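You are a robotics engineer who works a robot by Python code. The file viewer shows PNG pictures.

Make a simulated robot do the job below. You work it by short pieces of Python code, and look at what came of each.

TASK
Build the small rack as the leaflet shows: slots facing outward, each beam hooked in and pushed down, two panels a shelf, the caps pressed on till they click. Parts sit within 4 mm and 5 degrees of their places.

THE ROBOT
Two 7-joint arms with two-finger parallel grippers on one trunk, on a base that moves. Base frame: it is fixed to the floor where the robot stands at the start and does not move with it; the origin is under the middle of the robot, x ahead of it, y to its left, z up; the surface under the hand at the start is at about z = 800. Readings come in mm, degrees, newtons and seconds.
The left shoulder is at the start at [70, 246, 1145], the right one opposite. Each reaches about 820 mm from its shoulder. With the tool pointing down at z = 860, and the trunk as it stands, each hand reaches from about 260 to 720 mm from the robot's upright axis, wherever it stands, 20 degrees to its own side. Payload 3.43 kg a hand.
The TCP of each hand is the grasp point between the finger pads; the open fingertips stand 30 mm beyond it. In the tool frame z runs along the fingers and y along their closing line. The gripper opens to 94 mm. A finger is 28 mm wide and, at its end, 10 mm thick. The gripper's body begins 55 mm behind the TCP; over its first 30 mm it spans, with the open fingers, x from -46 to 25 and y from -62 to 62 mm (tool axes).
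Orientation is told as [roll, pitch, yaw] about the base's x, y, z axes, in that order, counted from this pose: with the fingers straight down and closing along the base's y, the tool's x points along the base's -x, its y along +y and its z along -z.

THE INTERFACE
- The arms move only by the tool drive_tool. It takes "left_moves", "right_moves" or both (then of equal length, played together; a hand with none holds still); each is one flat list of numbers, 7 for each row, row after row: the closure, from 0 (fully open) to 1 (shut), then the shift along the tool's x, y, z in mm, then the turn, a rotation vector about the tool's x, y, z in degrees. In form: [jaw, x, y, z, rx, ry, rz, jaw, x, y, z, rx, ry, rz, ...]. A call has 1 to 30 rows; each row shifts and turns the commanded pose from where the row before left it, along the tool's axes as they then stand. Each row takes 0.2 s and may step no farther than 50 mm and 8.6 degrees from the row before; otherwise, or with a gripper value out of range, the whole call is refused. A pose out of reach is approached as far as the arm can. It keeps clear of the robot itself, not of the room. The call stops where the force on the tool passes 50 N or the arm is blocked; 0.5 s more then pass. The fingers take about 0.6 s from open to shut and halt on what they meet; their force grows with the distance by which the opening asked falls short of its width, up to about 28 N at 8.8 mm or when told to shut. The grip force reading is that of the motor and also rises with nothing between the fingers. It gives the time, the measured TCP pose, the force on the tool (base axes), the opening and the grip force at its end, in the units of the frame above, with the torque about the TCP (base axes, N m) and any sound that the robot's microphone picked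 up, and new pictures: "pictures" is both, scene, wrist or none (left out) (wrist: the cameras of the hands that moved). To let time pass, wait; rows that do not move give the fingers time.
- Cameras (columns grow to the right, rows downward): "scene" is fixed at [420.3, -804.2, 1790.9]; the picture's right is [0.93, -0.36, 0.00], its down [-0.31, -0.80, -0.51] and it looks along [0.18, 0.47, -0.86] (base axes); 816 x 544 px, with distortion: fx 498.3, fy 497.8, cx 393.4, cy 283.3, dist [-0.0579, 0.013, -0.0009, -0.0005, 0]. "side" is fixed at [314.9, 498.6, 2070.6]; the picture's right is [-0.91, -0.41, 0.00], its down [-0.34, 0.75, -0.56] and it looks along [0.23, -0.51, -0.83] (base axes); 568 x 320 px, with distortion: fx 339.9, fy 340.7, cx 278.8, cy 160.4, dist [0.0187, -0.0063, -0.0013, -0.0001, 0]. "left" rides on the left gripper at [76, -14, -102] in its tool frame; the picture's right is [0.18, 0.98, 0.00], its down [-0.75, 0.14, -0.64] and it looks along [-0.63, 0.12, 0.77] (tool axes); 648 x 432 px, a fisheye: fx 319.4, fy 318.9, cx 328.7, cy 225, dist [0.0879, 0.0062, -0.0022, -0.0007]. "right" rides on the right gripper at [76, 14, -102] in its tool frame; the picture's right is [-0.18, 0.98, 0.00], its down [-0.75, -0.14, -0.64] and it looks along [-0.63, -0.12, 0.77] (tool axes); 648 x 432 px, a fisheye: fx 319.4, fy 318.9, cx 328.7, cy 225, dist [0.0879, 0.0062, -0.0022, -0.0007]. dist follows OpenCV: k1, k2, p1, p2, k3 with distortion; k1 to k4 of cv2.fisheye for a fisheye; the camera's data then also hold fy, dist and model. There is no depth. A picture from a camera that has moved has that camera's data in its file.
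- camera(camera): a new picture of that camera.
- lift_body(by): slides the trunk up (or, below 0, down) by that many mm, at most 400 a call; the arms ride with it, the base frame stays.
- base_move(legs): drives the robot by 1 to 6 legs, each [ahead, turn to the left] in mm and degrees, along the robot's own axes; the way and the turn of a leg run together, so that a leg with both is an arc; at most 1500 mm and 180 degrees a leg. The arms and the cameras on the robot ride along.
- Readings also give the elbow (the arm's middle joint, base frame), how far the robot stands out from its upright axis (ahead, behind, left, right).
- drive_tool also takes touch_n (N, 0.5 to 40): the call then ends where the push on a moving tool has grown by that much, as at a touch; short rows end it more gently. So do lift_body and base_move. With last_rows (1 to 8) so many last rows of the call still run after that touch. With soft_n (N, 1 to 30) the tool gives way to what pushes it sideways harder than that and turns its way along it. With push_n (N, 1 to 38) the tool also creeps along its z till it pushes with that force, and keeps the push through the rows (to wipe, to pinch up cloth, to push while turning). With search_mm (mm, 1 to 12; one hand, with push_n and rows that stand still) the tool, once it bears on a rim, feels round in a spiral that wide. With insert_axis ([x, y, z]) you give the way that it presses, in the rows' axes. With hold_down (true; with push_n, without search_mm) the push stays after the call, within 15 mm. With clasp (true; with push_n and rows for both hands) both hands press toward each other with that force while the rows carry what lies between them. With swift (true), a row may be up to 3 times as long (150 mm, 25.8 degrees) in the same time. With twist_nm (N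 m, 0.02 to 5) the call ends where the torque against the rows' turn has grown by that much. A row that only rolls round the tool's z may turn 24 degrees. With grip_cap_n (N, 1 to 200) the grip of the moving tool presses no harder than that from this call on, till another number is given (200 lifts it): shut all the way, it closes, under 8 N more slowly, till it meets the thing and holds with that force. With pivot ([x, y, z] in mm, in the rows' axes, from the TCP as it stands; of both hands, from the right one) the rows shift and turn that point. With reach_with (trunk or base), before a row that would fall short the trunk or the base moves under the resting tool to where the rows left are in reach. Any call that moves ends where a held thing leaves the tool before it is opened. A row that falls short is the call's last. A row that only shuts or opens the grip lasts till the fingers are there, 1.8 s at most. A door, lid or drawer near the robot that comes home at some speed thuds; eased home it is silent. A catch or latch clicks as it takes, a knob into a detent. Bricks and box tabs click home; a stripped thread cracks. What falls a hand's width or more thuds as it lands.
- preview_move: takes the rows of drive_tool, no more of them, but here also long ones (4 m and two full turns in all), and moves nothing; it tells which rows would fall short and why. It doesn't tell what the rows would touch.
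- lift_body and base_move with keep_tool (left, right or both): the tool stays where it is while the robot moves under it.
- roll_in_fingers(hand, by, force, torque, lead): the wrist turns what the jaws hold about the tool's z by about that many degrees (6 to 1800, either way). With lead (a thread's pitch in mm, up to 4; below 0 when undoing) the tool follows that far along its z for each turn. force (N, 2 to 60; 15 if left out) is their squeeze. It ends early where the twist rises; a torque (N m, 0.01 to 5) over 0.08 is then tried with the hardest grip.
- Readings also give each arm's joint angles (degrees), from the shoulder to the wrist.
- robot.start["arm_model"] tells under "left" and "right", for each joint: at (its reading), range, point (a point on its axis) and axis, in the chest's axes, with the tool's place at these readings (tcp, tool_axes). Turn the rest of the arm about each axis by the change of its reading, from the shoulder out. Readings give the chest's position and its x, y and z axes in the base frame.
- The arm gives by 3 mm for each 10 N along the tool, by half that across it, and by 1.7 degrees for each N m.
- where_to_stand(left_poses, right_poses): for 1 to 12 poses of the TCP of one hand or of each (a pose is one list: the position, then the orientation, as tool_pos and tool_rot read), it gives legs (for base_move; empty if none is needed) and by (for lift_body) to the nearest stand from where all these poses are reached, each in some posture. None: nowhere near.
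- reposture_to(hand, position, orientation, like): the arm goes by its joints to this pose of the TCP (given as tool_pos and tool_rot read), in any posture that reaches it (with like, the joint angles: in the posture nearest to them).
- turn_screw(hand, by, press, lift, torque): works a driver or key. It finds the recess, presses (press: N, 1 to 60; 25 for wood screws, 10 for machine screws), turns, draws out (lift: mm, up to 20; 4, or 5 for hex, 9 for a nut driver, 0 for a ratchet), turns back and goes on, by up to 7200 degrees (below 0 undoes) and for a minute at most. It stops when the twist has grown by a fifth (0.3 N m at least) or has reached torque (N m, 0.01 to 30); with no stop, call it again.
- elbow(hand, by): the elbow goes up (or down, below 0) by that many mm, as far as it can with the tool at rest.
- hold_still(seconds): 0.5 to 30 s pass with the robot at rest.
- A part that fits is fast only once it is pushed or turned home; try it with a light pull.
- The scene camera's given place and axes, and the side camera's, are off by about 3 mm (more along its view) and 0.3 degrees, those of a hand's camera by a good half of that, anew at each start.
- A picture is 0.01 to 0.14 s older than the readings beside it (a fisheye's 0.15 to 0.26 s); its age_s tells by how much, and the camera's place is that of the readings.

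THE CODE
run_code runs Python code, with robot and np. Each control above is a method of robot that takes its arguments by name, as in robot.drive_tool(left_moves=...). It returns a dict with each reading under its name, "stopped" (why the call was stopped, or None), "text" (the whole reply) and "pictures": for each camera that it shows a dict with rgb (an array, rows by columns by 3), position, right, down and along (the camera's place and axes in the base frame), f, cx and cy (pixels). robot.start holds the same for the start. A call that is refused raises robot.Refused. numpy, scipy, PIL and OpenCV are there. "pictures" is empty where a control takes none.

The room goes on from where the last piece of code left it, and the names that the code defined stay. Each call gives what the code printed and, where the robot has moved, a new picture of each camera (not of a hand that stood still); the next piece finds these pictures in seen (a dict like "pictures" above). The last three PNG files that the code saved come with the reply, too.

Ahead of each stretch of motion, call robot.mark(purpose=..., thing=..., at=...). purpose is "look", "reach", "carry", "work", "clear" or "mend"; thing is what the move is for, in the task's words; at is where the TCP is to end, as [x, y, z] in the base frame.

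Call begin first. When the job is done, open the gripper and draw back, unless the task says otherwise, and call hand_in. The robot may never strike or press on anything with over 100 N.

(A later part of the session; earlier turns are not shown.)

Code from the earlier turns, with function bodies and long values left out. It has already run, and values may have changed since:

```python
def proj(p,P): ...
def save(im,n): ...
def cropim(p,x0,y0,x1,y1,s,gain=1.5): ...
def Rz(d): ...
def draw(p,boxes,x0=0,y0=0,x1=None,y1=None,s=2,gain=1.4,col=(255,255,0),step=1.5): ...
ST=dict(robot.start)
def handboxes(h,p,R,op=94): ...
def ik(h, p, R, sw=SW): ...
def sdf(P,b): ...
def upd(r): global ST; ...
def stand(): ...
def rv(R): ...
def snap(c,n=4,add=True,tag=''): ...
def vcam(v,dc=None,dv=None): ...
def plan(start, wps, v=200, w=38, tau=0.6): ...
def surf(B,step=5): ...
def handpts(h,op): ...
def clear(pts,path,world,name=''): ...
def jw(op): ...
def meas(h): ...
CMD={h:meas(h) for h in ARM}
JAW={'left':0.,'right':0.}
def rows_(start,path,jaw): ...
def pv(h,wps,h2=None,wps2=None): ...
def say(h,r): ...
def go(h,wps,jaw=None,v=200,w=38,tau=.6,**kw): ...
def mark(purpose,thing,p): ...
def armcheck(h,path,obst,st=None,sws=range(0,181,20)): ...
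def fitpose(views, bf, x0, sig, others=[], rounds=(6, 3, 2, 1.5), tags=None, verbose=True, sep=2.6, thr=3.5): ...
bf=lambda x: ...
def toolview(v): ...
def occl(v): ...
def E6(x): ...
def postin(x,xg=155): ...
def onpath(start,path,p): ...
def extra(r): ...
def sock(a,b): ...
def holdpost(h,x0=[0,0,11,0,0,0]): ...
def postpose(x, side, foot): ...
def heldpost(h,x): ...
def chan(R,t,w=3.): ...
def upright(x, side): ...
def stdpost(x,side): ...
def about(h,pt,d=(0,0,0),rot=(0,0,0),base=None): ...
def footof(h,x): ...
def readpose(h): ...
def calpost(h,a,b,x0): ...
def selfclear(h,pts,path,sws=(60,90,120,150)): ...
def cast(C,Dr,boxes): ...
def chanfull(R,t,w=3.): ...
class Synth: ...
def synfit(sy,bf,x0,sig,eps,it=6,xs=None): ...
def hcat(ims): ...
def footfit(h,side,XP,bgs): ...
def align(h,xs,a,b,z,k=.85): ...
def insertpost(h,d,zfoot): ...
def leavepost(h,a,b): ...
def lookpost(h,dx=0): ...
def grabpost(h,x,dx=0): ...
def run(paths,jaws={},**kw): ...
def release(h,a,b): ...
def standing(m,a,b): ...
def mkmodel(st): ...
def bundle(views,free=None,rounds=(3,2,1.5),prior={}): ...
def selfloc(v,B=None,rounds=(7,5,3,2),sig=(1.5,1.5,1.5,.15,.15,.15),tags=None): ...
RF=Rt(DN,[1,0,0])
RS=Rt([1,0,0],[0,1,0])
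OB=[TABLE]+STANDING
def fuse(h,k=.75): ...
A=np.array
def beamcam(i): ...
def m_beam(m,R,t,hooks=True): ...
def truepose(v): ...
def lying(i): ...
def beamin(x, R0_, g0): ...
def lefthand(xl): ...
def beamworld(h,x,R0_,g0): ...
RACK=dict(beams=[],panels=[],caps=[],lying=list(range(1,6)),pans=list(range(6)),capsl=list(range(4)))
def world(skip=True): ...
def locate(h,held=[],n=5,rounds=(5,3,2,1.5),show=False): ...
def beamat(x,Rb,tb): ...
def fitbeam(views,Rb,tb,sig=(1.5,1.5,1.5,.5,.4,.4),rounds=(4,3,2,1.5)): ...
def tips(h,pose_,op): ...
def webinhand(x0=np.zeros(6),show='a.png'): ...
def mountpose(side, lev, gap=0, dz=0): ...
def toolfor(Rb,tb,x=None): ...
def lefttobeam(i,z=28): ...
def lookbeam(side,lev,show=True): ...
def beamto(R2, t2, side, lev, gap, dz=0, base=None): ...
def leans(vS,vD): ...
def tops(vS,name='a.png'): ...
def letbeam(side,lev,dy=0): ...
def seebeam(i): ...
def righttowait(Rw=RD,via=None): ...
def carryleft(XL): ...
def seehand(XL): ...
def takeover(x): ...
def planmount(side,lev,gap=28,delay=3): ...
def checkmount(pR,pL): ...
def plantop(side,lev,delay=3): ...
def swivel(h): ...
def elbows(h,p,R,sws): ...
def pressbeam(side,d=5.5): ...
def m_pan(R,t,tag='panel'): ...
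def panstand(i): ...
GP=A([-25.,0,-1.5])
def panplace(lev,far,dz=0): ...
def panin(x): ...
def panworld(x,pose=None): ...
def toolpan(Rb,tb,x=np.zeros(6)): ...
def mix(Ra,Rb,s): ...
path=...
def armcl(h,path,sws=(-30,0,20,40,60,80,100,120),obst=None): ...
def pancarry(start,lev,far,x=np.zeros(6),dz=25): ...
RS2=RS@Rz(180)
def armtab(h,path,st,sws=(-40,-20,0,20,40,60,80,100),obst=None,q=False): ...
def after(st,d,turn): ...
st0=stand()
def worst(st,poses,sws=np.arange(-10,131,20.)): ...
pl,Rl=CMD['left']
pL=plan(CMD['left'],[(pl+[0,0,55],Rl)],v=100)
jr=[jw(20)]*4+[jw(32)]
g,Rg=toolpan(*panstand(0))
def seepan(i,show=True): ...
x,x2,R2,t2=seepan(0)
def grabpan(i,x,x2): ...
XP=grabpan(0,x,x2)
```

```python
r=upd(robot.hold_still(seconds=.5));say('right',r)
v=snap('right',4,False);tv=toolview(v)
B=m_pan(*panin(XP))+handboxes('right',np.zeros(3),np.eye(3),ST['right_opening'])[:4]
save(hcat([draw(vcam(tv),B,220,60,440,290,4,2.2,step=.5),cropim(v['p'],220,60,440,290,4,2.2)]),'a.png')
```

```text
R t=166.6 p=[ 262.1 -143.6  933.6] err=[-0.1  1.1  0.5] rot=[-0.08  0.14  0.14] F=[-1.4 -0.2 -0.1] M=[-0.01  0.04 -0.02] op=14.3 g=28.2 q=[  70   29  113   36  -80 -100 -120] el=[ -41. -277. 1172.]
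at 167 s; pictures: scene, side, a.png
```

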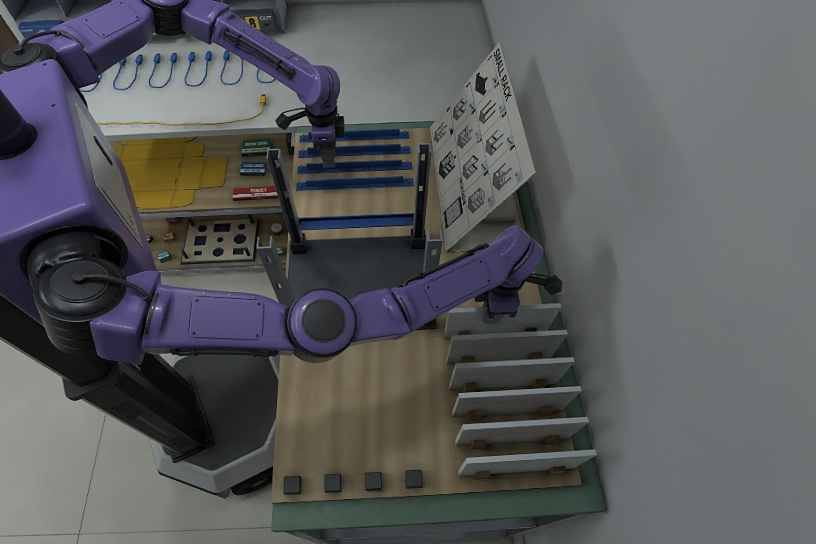

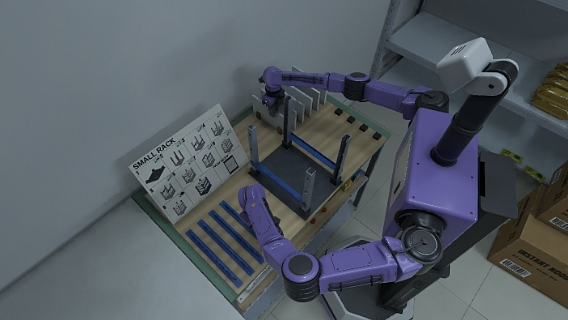

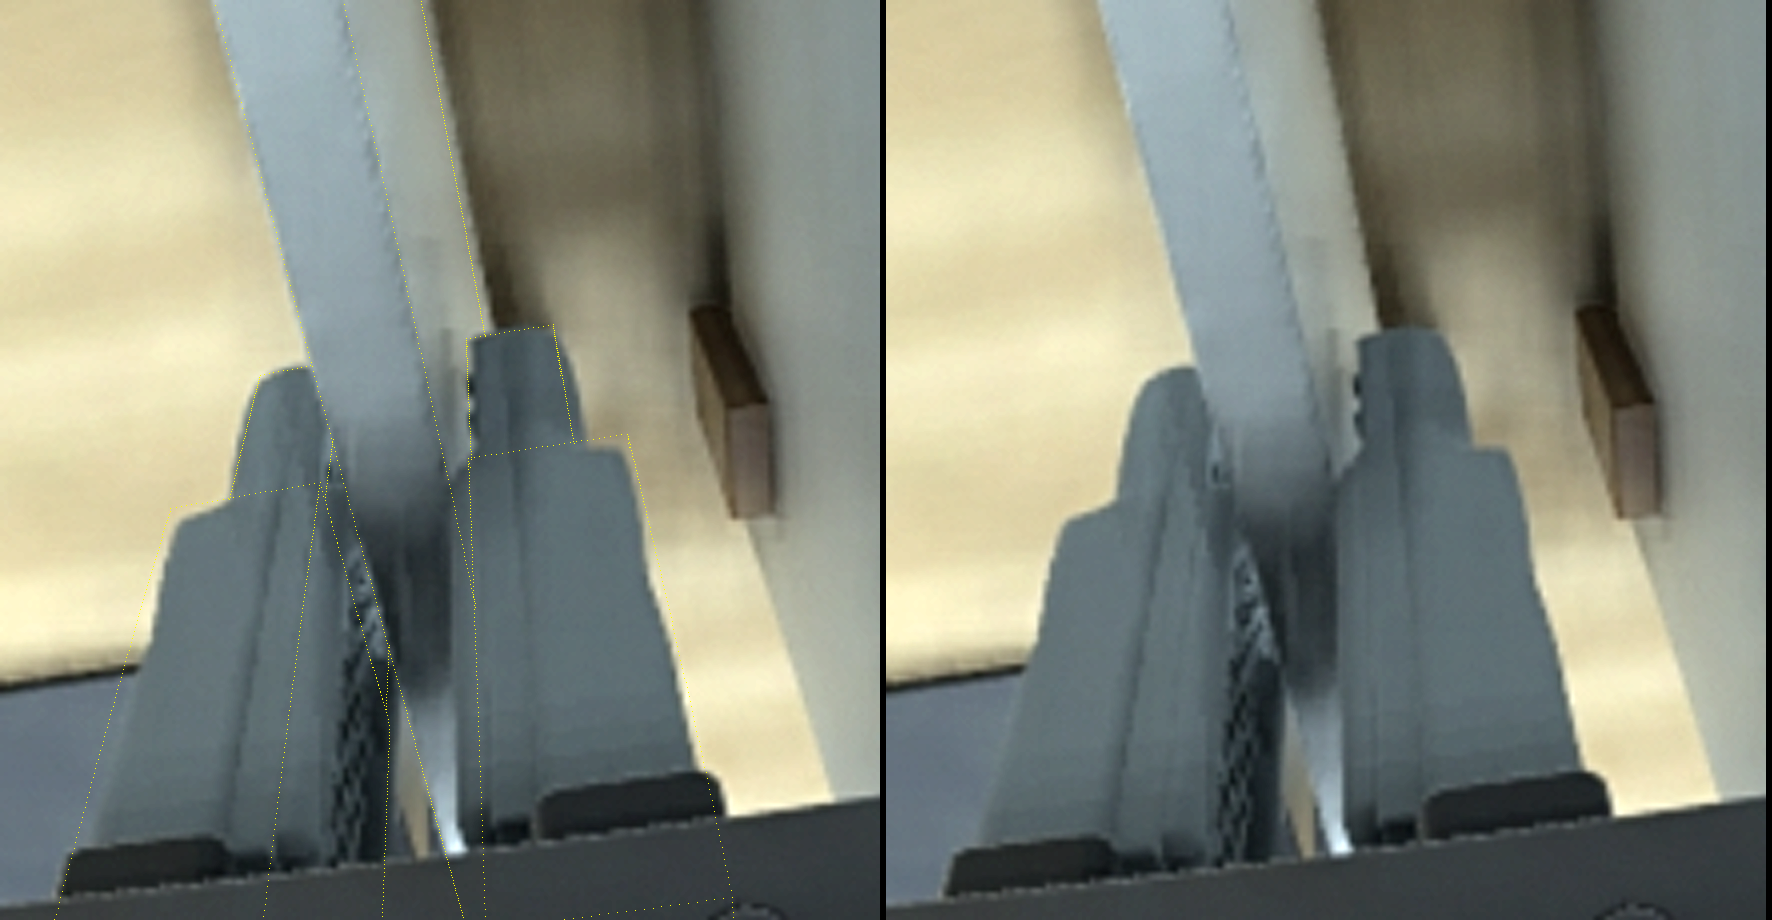

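```python
GP=A([-25.,0,-7.5])
Rb,tb=panstand(0);R2,t2=beamat(A([x2[0],x[1],0,x[3],0,x[5]]),Rb,tb)
p,R=CMD['right'];g,Rg=toolpan(R2,t2);q=(A([p[0]+.6,p[1]-1,g[2]]),R)
mark('mend','panel',q[0])
r=run({'right':[(p,R),((p+q[0])/2,R),q,q,q]},{'right':[jw(22),jw(22),jw(22),jw(22),1.]})
def inhandpan(R2,t2):
    CMD['right']=readpose('right');v=locate('right',m_pan(R2,t2));CMD['right']=v['true'];p,R=v['true']
    Rh=R.T@R2;th=R.T@(t2-p);X=np.concatenate([th+Rh@GP,rv(Rh)]);print('in hand',X)
    X[[1,3,5]]=0;return X
XP=inhandpan(R2,t2)
```

```text
R t=168.4 p=[ 264.  -145.2  941.4] err=[1.2 0.5 0.6] rot=[-0.08  0.14  0.14] F=[ 0.5 -0.3 -0.1] M=[-0.03 -0.01  0.02] op=9.3 g=28.2 q=[  70   30  113   38  -79 -102 -119] el=[ -39. -282. 1175.]
   >> left_mean force: [-0.28, 0.11, -0.2]
   >> right_mean force: [0.01, -0.11, -0.19]
locate right [ 262.25 -145.42  941.93] vs read [-1.28 -0.27 -0.69] [ 0.05 -0.11 -0.12] sg [0.12 0.29 0.13]
in hand [ 1.15  0.45  1.1  -0.1   0.1   0.  ]
at 168 s; pictures: scene, right, side
```

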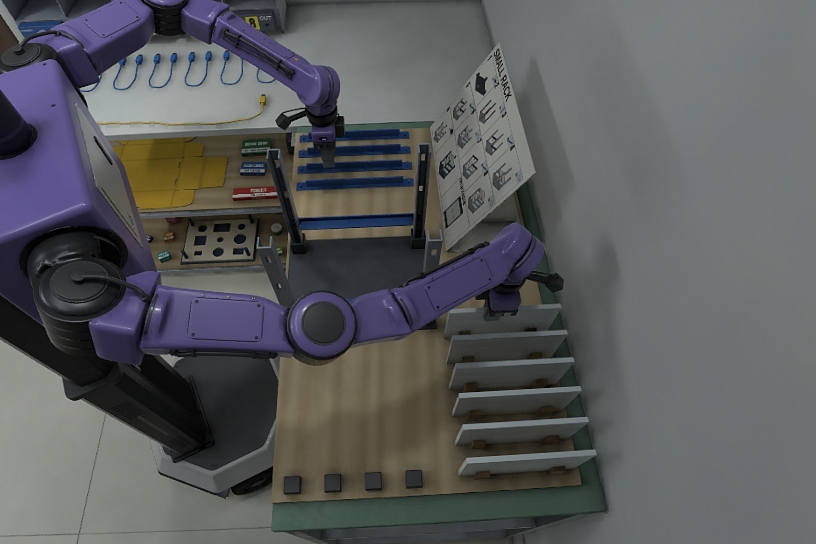

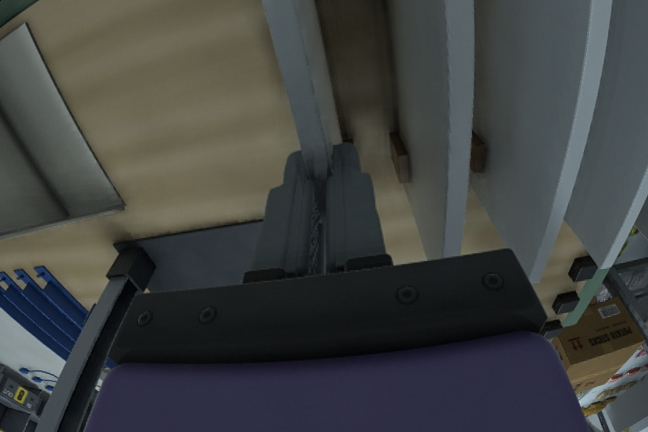

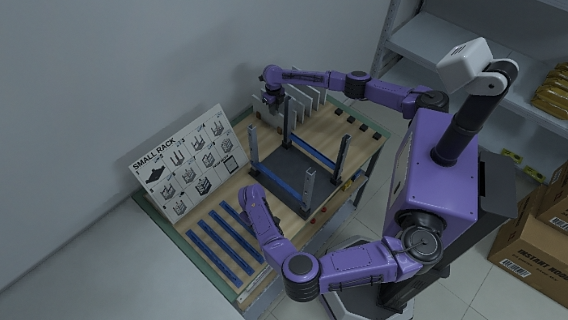

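```python
def brtab(path,st,sign=-1,sws=(-20,0,20,40,60,80,100,120,140),h='right'):
    bx,by,hd,zc=st;Rc=Rz(hd);c=np.array([bx,by,zc]);n=len(sws)
    for p,R in path:
        p=A(p,float);r=ik(h,Rc.T@(p-c),Rc.T@R,np.radians(A(sws,float)))
        if r is None: print(np.round(p),'far');continue
        k=1 if sign<0 else 0;q=r['q'][k*n:(k+1)*n];m=r['mg'][k*n:(k+1)*n]
        E=r['E'][:n];ts=np.linspace(0,1,12)[None,:,None];F=E[:,None]+ts*(r['W']-E)[:,None];rad=np.array([60,58,54,50,47,45,45,45,45,45,45,47]);Pw=F@Rc.T+c
        cl=np.min([(sdf(Pw,b)-rad).min(1) for b in OB],0)
        print(np.round(p).astype(int),' '.join('%3d(%d)/%3d'%(a.min(),a.argmin()+1,b) for a,b in zip(m,cl)),' best',q[m.min(1).argmax()].round().astype(int))
sb=after(stand(),-230,0);print(sb)
for nm,Rg,y in(('RS',RS,-26),('RS2',RS2,26)):
    print(nm)
    brtab([([54,-241,1130],RF),([30,-190,1190],mix(RF,Rg,.33)),([0,-100,1200],mix(RF,Rg,.66)),([-18,y,1170],Rg),([-18,y,1000],Rg),([-8,y,909],Rg),([-8,y,1089],Rg),([-133,y,909],Rg),([-170,y,909],Rg),([-170,y,1089],Rg)],sb)
```

```text
(np.float64(-694.0284408866231), np.float64(-178.29971575022884), np.float64(24.46565884740963), np.float64(1254.0))
RS
[  54 -241 1130] -11(3)/141 -29(3)/158 -17(3)/179   1(3)/198  23(3)/199  40(6)/199  42(4)/199  42(4)/199  42(4)/199  best [ 102   35   76   44  -41 -113 -110]
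[  30 -190 1190] -18(3)/ 91 -31(3)/ 97 -16(3)/119   1(3)/145  18(6)/166  32(6)/182  48(6)/191  48(1)/192  38(1)/192  best [ 122   31   55   72  -60 -100 -113]
[   0 -100 1200] -31(3)/ 86 -20(3)/ 72  -8(5)/ 66   7(3)/ 73  24(3)/ 89  33(6)/108  43(6)/120  47(2)/122  37(2)/122  best [ 117   24   60   87  -92 -107 -110]
[ -18  -26 1170] -24(3)/ 48 -13(3)/ 46   0(3)/ 41  -3(7)/ 34 -13(5)/ 31   4(5)/ 34  19(5)/ 40  33(5)/ 46  32(2)/ 48  best [ 106   19   57   91 -131 -107 -119]
[ -18  -26 1000] -26(3)/ 36 -11(3)/ 36   3(3)/ 36  16(7)/ 31  -1(5)/ 28 -11(5)/ 23   6(5)/ 20  22(5)/ 21  24(2)/ 25  best [  94    1   34   73 -127 -102  -98]
[ -8 -26 909] -30(3)/ 30 -13(3)/ 30   4(3)/ 29  22(3)/ 26   9(5)/ 24  -9(5)/ 22  -4(5)/ 20  13(5)/ 21  18(2)/ 23  best [  36    4  125   50  135  -74 -140]
[  -8  -26 1089] -26(3)/ 30 -13(3)/ 30  -7(7)/ 27   4(7)/ 22  -9(5)/ 17  -4(5)/ 11  12(5)/  9  26(5)/ 10  29(2)/ 16  best [ 106    6   38   83 -125 -100 -104]
[-133  -26  909] -12(3)/131   1(3)/131  16(3)/131  15(5)/131  -6(5)/129  -3(5)/120  18(5)/112  23(2)/108  13(2)/110  best [  76    1   43   75 -126 -127  -85]
[-170  -26  909]  -6(3)/163   6(3)/163  21(3)/163  11(5)/163 -11(5)/157   4(5)/143  26(6)/130  20(2)/117   9(2)/121  best [  66    7   56   80 -136 -137  -88]
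[-170  -26 1089]  -1(3)/170  -2(7)/170  -1(7)/170  -1(5)/161  -5(5)/143  16(6)/126   9(6)/118  15(6)/127  20(2)/147  best [ 113   -3   41  107  -93 -134  -75]
RS2
[  54 -241 1130] -11(3)/141 -29(3)/158 -17(3)/179   1(3)/198  23(3)/199  40(6)/199  42(4)/199  42(4)/199  42(4)/199  best [ 102   35   76   44  -41 -113 -110]
[  30 -190 1190] -13(3)/118 -27(3)/147 -24(3)/181  -8(3)/207  13(3)/223  42(3)/226  54(1)/226  35(1)/226  25(1)/226  best [116  54  70  85 -67 -74 -80]
[   0 -100 1200] -26(3)/ 91 -28(3)/ 92 -17(3)/101  -3(3)/113  14(3)/122  38(5)/122  39(4)/122  39(4)/122  28(1)/122  best [ 107   50   75  105 -121  -70  -12]
[ -18   26 1170] -24(3)/ 48 -11(3)/ 48   2(3)/ 48   0(5)/ 47 -14(5)/ 41   3(5)/ 43  20(5)/ 48  33(2)/ 48  24(2)/ 48  best [ 103   10   59   79 -129 -105   58]
[ -18   26 1000] -25(3)/ 37  -9(3)/ 37   6(3)/ 37  17(5)/ 37  -2(5)/ 37 -11(5)/ 37   6(5)/ 36  23(5)/ 37  16(2)/ 37  best [  82    1   52   60 -141 -100   68]
[ -8  26 909] -32(3)/ 30 -13(3)/ 30   5(3)/ 30  12(2)/ 30  12(5)/ 30  -7(5)/ 30  -5(5)/ 30  11(2)/ 30   7(2)/ 30  best [ 46 -11 123  24 132 -72  48]
[  -8   26 1089] -25(3)/ 30 -11(3)/ 30   3(3)/ 30   8(5)/ 30  -9(5)/ 30  -4(5)/ 24  12(5)/ 22  28(5)/ 28  21(2)/ 30  best [  93    6   55   71 -136 -102   63]
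[-133   26  909] -11(3)/131   3(3)/131  19(2)/131  14(5)/131  -7(5)/131  -2(5)/126  17(5)/118  14(2)/116   5(2)/124  best [ 23  -4 128  62 128 -86  36]
[-170   26  909]  -5(3)/163   8(3)/163  20(2)/163  10(5)/163 -12(5)/159   4(5)/144  20(2)/130  12(2)/124   3(2)/136  best [  65   -3   57   67 -138 -130   85]
[-170   26 1089]  -1(2)/170   8(3)/170  19(3)/170  -1(5)/160  -4(5)/136  20(6)/116  16(6)/111  22(6)/129  13(2)/154  best [  99    1   55   96 -103 -142   93]
at 168 s; pictures: none, as the robot has not moved
```

```python
def liftpan(z=1140):
    p,R=CMD['right'];mark('carry','panel',toolpan(*panplace(LEV,FAR,0),XP)[0])
    r=go('right',[(p+[0,0,35],R,70),(p+[0,0,135],R,200),(A([p[0]-5,min(p[1],-165),z]),R,200)],tau=.5)
    return r
def basego(d):
    r=upd(robot.base_move(legs=[[d,0]]));extra(r)
    for h in('left','right'): CMD[h]=readpose(h)
    say('right',r);print('stand',np.round(stand(),1),r['stopped']);return r
LEV,FAR=0,1
r=liftpan()
if 8<ST['right_opening']<11 and not r['stopped']:
    basego(-230)
```

```text
R t=170.9 p=[ 261.3 -163.9 1140.8] err=[4.  1.1 0.8] rot=[-0.07  0.2   0.08] F=[ 0.4 -0.7 -1.3] M=[-0.02  0.06  0.02] op=9.2 g=27.7 q=[  87   36  116   47  -58 -134  -98] el=[ -30. -312. 1252.]
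R t=173.5 p=[  49.8 -261.8 1141.3] err=[ 0.4 -0.2 -0.7] rot=[-0.04  0.02 -0.01] F=[ 0.8  0.1 -1.4] M=[0.01 0.03 0.01] op=9.2 g=27.8 q=[  87   37  116   47  -58 -134  -98] el=[-242. -409. 1249.]
stand [-693.3 -179.    24.3 1251.2] None
at 174 s; pictures: scene, right, left, side
```

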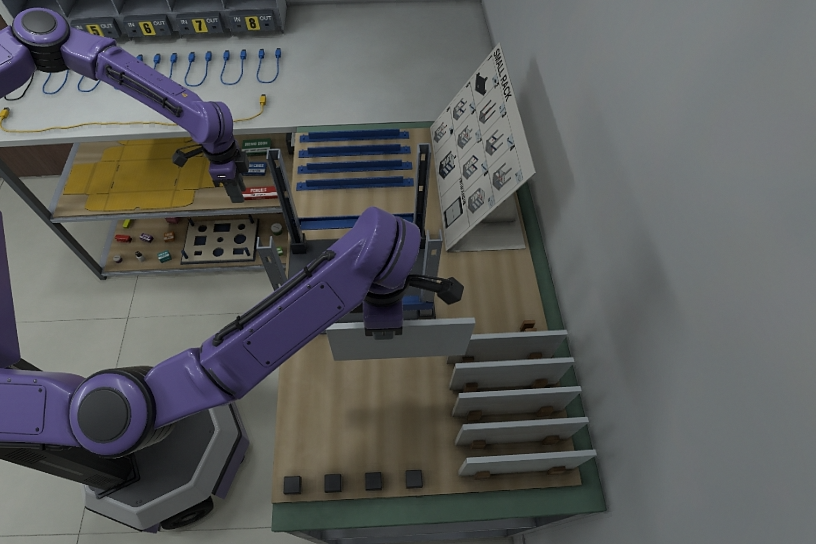

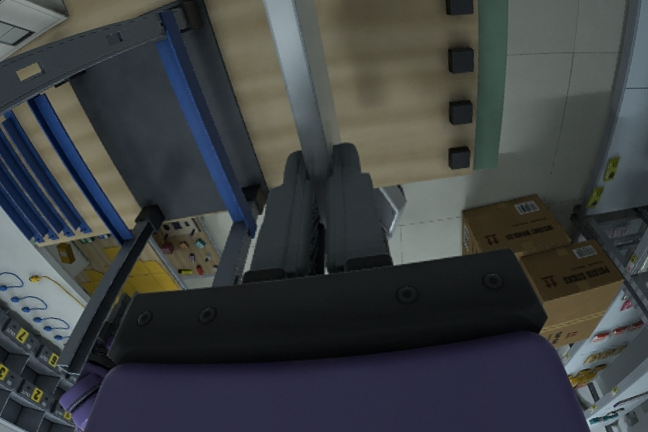

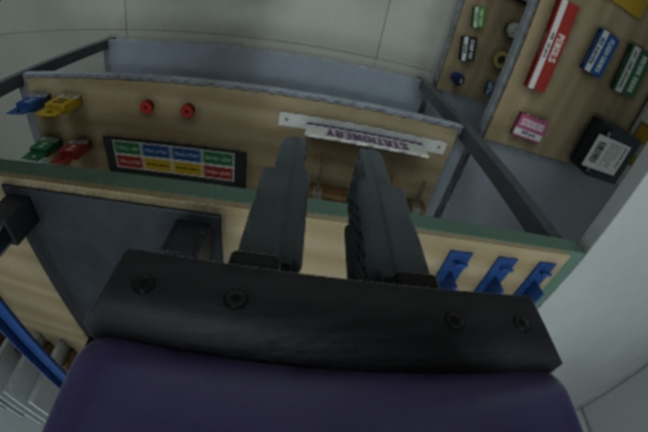

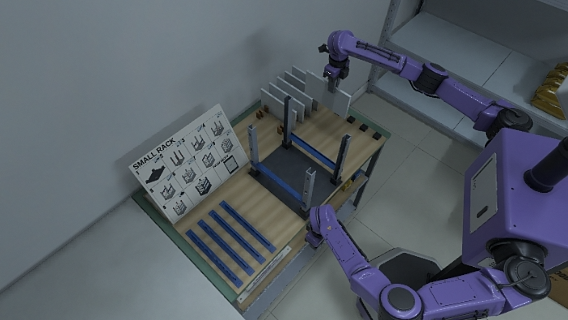

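```python
def lookpan(X,show=True,sig=(1.5,1.5,1.5,.5,.5,.5)):
    CMD['right']=readpose('right')
    vR=locate('right',m_pan(*panworld(X)));CMD['right']=vR['true']
    vS=snap('scene',6,False);vD=snap('side',6,False);Rb,tb=panworld(X)
    x=fitpose([vS,vD],lambda x:m_pan(*beamat(x,Rb,tb)),np.zeros(6),sig,world(),rounds=(3,2,1.5))
    R2,t2=beamat(x,Rb,tb);p,R=CMD['right'];Rh=R.T@R2;th=R.T@(t2-p);print('in hand seen',np.concatenate([th+Rh@GP,rv(Rh)]),'assumed',X)
    if show:
        B=m_pan(R2,t2)+world();ims=[]
        for v,nm,s in[(vS,'b.png',7),(vD,'c.png',9)]:
            uv=proj(vcam(v),surf(B[:1],20));a=(uv.min(0)-15).astype(int);b=(uv.max(0)+15).astype(int)
            save(draw(vcam(v),B,*a,*b,s,1.7),nm)
        save(draw(vcam(vR),B,s=2.2,gain=1.7),'a.png')
    return R2,t2,vR,vS,vD
R2,t2,vR,vS,vD=lookpan(XP)
def pantop(lev,far,X):
    g,Rg=toolpan(*panplace(lev,far),X);top=A([g[0]+(-9 if far else 9),g[1]-(3 if far else 0),1150.])
    p,R=CMD['right']
    w=[(A([p[0]-15,(p[1]-190)/2+25,1195.]),mix(RF,Rg,.35)),(A([(top[0]+20)/2,-110,1200.]),mix(RF,Rg,.72)),(top+[0,0,18],Rg),(top,Rg,100)]
    return plan(CMD['right'],w,v=200,w=40),top,g,Rg
pc,top,g,Rg=pantop(0,1,XP);PP=surf(m_pan(*panin(XP)))
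dn=plan((top,Rg),[(A([top[0],top[1],g[2]+60]),Rg),(g+[0,0,18],Rg),(g,Rg)],v=200)
clear(PP,pc,world(),'panel');clear(handpts('right',10),pc,world(),'hand');clear(PP,dn,world(),'panel');clear(handpts('right',10),dn,world(),'hand')
print(len(pc),len(dn),g);pv('right',(pc+dn)[:30]);pv('right',pc[2::3]+[pc[-1]]+dn+[(g-[160,0,0],Rg)])
```

```text
locate right [  49.01 -261.99 1140.03] vs read [-0.34 -0.34 -2.01] [-0.01  0.15 -0.11] sg [0.21 0.17 0.12]
fit [-0.78 -0.03  0.62 -0.06 -0.11  0.05] +- [0.4  0.42 0.68 0.18 0.28 0.19] n [134, 19] med 0.04
in hand seen [ 0.35  0.05  0.54 -0.06  0.21 -0.05] assumed [1.15 0.   1.1  0.   0.1  0.  ]
clear panel 19 {'standing': (24.5, 18, [127.0, -5.0, 133.0])}
clear hand 19 {'standing': (14.0, 18, [-47.0, -20.0, -115.0])}
clear panel 10 {'standing': (3.1, 9, [137.0, -5.0, 133.0]), 'mweb': (1.9, 8, [-84.0, -5.0, 9.0]), 'mledge': (-0.2, 9, [121.0, -5.0, 8.0]), 'mhook': (13.1, 9, [-79.0, -5.0, 133.0]), 'mstem': (13.1, 9, [137.0, -5.0, 133.0])}
clear hand 10 {'standing': (8.5, 7, [107.0, 6.0, -114.0]), 'mledge': (13.9, 9, [107.0, 6.0, -114.0])}
19 10 [ -7.6 -26.3 908.9]
preview right every row is in reach
preview right every row is in reach
at 174 s; pictures: scene, side, b.png, c.png, a.png
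```

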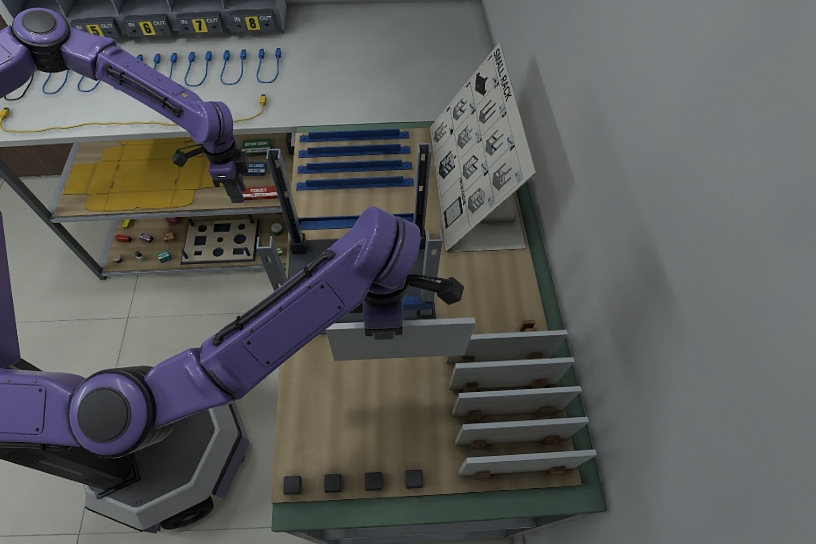

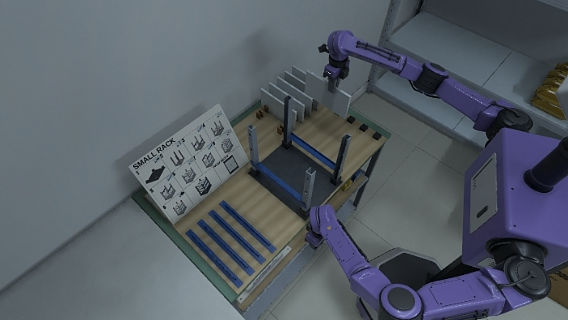

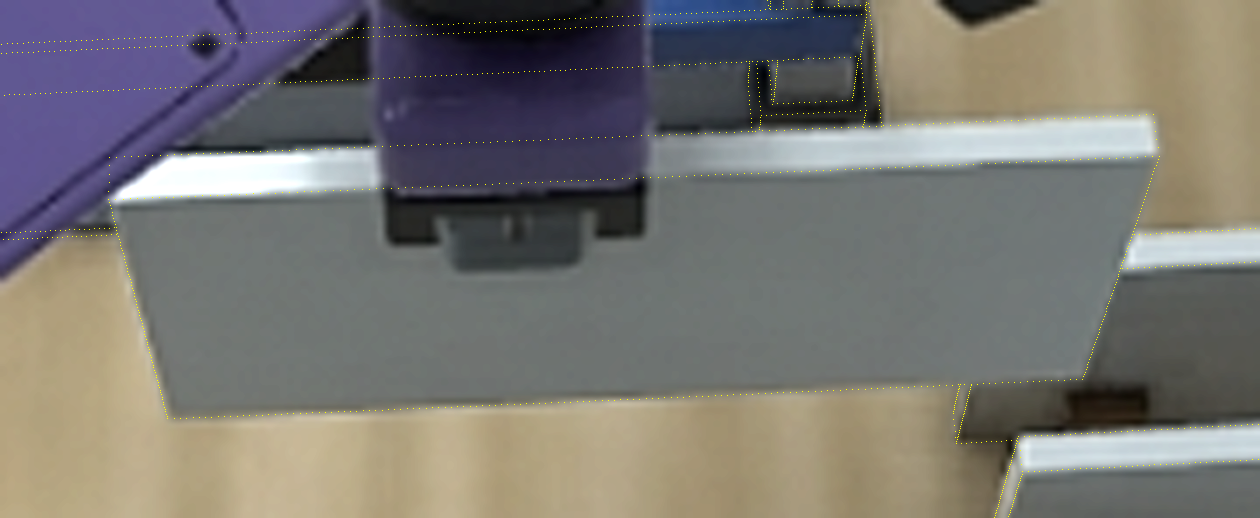

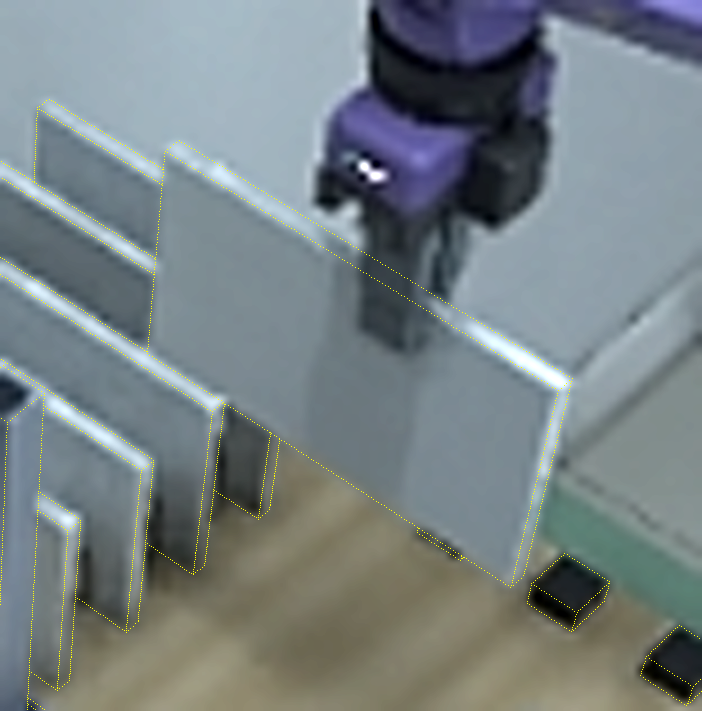

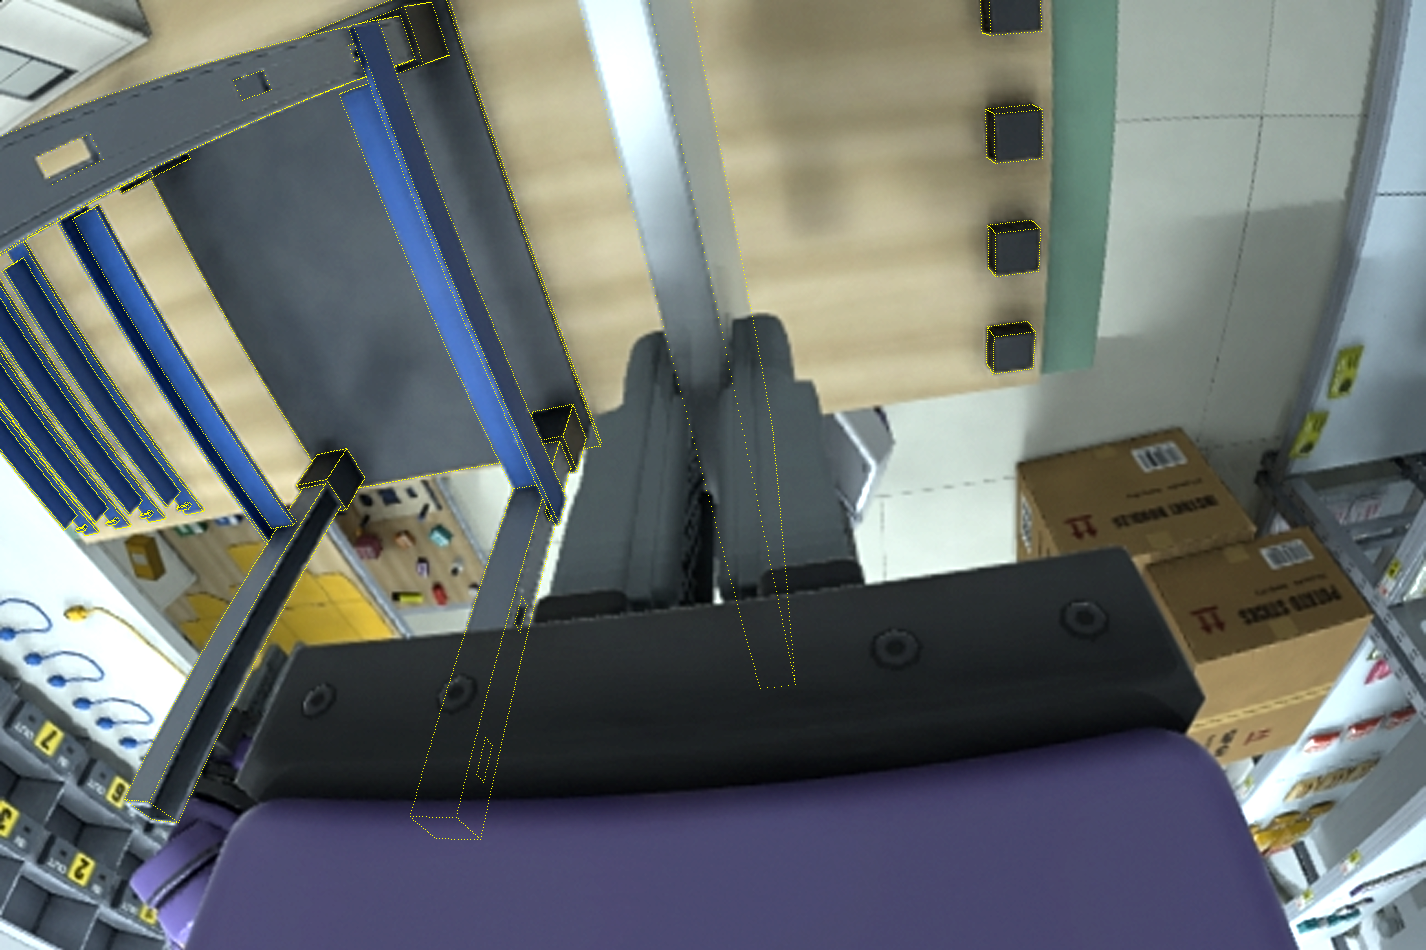

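```python
XP=A([.7,0,.8,0,.15,0])
def pantop(lev,far,X):
    g,Rg=toolpan(*panplace(lev,far),X);top=A([g[0]+(-8 if far else 10),g[1]-(3 if far else 0),1155.])
    p,R=CMD['right']
    w=[(A([p[0]-15,(p[1]-190)/2+25,1197.]),mix(RF,Rg,.35)),(A([(top[0]+20)/2,-110,1203.]),mix(RF,Rg,.72)),(top+[0,0,22],Rg),(top,Rg,100)]
    return plan(CMD['right'],w,v=200,w=38),top,g,Rg
pc,top,g,Rg=pantop(0,1,XP)
r=run({'right':pc});print(swivel('right'))
R2,t2,vR,vS,vD=lookpan(XP);Rm,tm=panplace(0,1);print('off',t2-tm,rv(R2@Rm.T),'tool off',CMD['right'][0]-top)
```

```text
R t=178.3 p=[ -15.9  -28.9 1154. ] err=[-0.6 -0.  -1. ] rot=[ 0.3  -0.2   0.14] F=[-0.   0.4 -1.7] M=[-0.04  0.13  0.02] op=9.2 g=27.9 q=[  90   25   75   90 -146 -109 -130] el=[-240. -349. 1242.]
(np.float64(100.0), np.float64(2.093493471403581))
locate right [ -16.6   -29.6  1155.84] vs read [-0.62 -1.07  0.63] [ 0.05  0.16 -0.11] sg [0.29 0.35 0.22]
fit [ 0.98 -0.04 -1.3  -0.21  0.14  0.1 ] +- [0.18 0.37 0.57 0.14 0.34 0.14] n [120, 29] med 0.04
in hand seen [ 0.64 -1.19  1.83  0.14  0.25 -0.21] assumed [0.7  0.   0.8  0.   0.15 0.  ]
off [ -8.33  -3.79 245.81] [0.17 0.15 0.12] tool off [-1.31 -0.75  0.84]
at 178 s; pictures: scene, right, side, b.png, c.png, a.png
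```

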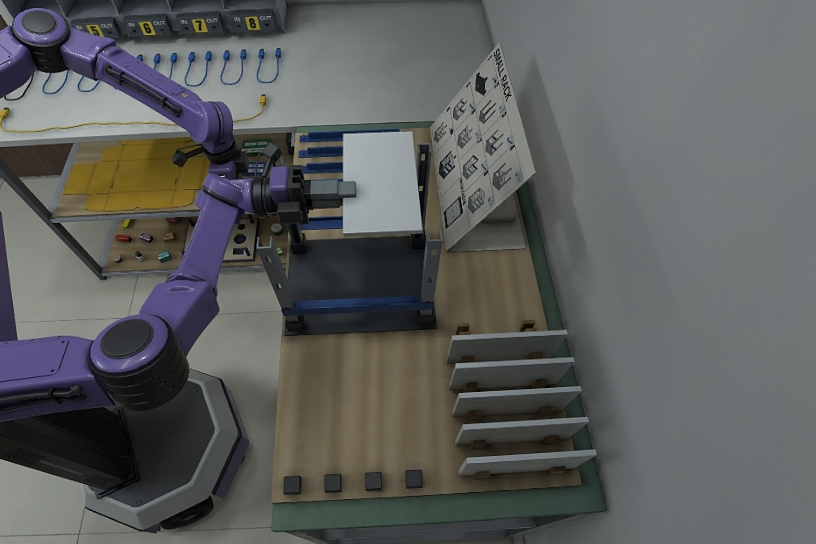

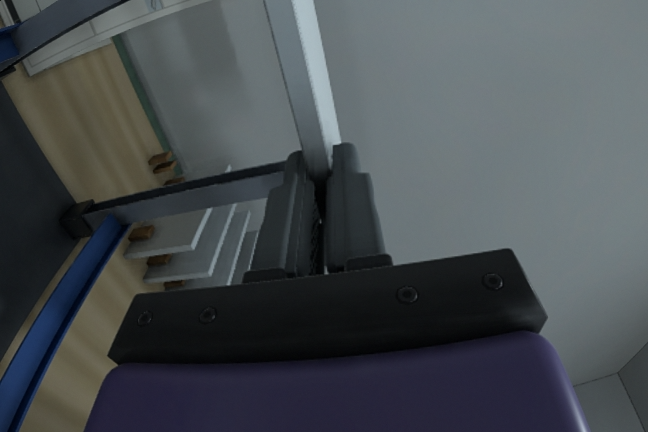

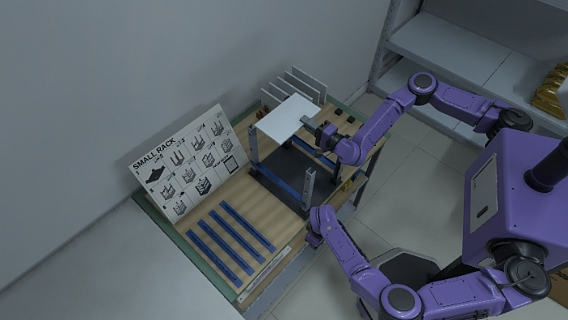

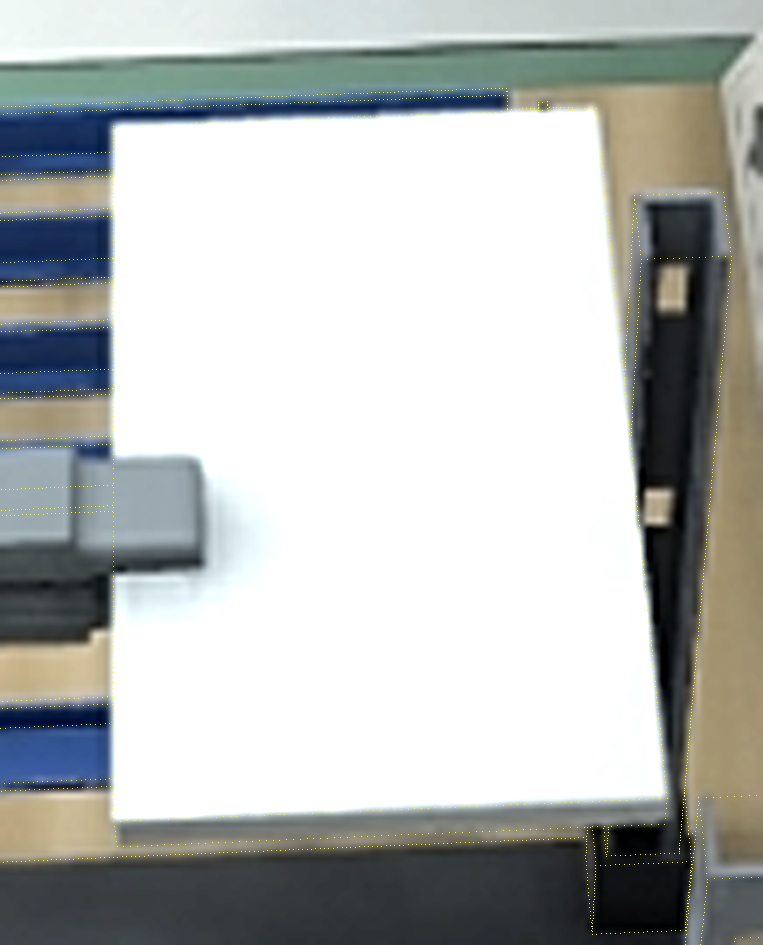

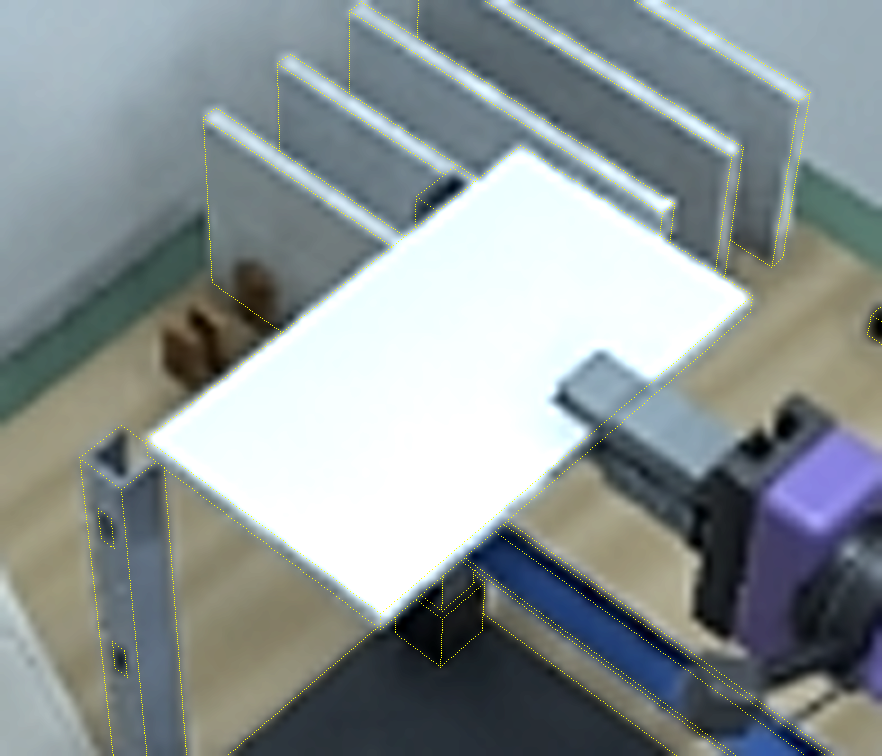

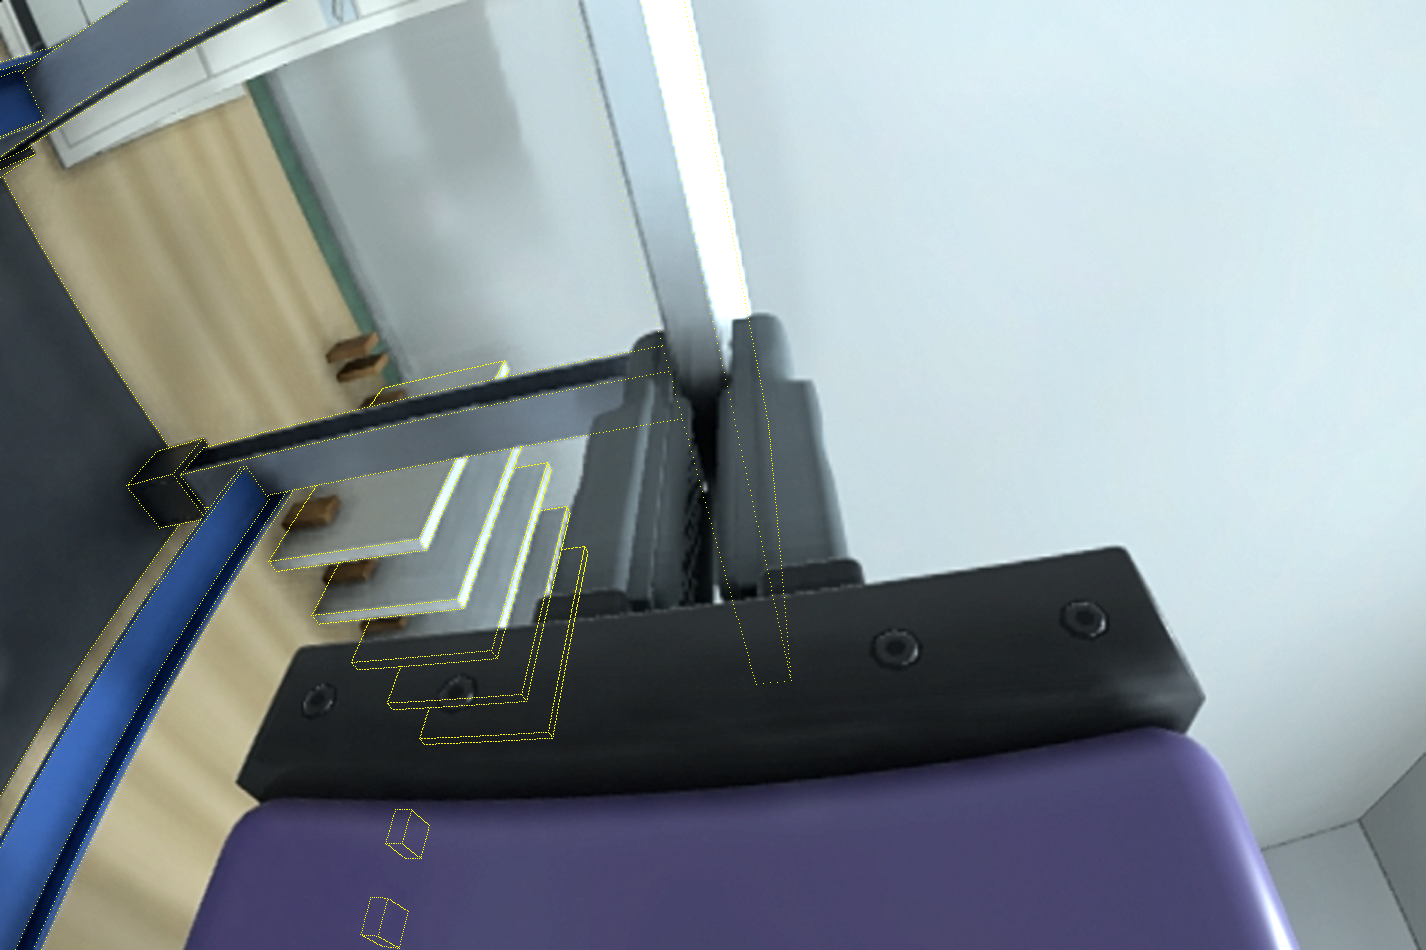

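```python
HBx=handboxes('right',*CMD['right'],10)
uv=proj(vcam(vS),CMD['right'][0]).astype(int);a=draw(vcam(vS),HBx,uv[0]-150,uv[1]-60,uv[0]+20,uv[1]+90,6,2.2,step=.7)
uv=proj(vcam(vD),CMD['right'][0]).astype(int);b=draw(vcam(vD),HBx,uv[0]-15,uv[1]-30,uv[0]+75,uv[1]+60,10,2.2,step=.7)
save(hcat([a,b]),'a.png')
```

```text
at 178 s; pictures: a.png
```

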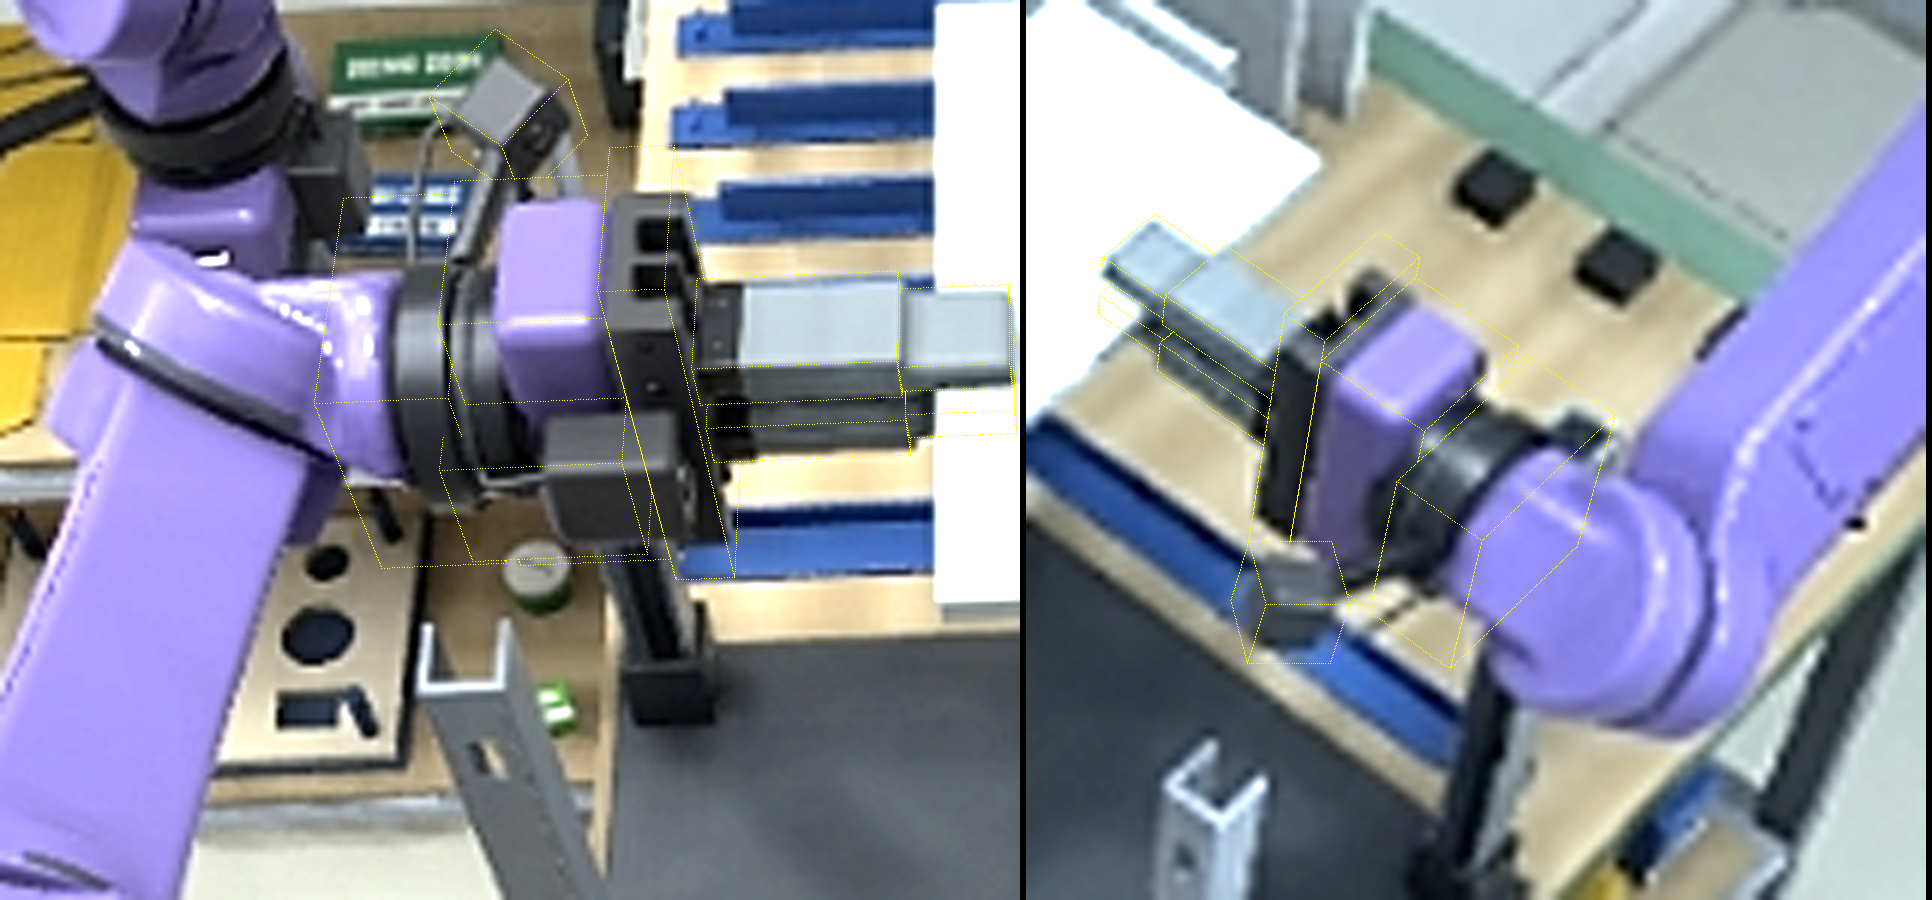

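```python
XP=A([.7,0,1.2,0,.15,0])
def pandown(lev,far,X,h=19):
    g,Rg=toolpan(*panplace(lev,far),X);p,R=CMD['right'];off=A([-7 if far else 9,-1.5 if far else 0,0])
    w=[(A([g[0],g[1],max(min(p[2]-30,g[2]+75),g[2]+h+12)])+off,Rg),(g+[-2 if far else 0,0,h],Rg,70)]
    return plan(CMD['right'],w,v=140,tau=.5)
path=pandown(0,1,XP);r=run({'right':path});print(swivel('right'))
R2,t2,vR,vS,vD=lookpan(XP,sig=(1.2,1,1.2,.4,.4,.4));Rm,tm=panplace(0,1);print('seen off',t2-tm,rv(R2@Rm.T));Rk,tk=panworld(XP);print('kin off',tk-tm,rv(Rk@Rm.T))
```

```text
R t=181.2 p=[ -9.  -25.5 926.3] err=[ 0.7  0.3 -1.6] rot=[-0.3  -0.1   0.14] F=[-0.3  0.2 -1.5] M=[-0.08  0.11  0.01] op=9.2 g=28.0 q=[  78    1   41   57 -140  -97 -103] el=[-281. -248. 1166.]
(np.float64(130.0), np.float64(3.7745651760641343))
locate right [ -9.75 -27.8  928.41] vs read [-0.13 -1.77  0.84] [-0.06 -0.03 -0.09] sg [0.45 0.38 0.3 ]
fit [-0.8   0.9  -0.7   0.12  0.07  0.09] +- [0.22 0.58 0.61 0.35 0.34 0.19] n [86, 33] med 0.04
in hand seen [ 1.59 -0.74  0.43  0.07  0.24  0.12] assumed [0.7  0.   1.2  0.   0.15 0.  ]
seen off [-2.87 -1.04 18.69] [-0.2  -0.07  0.14]
kin off [-2.08 -1.94 19.39] [-0.32 -0.13  0.05]
at 181 s; pictures: scene, right, side, b.png, c.png, a.png
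```

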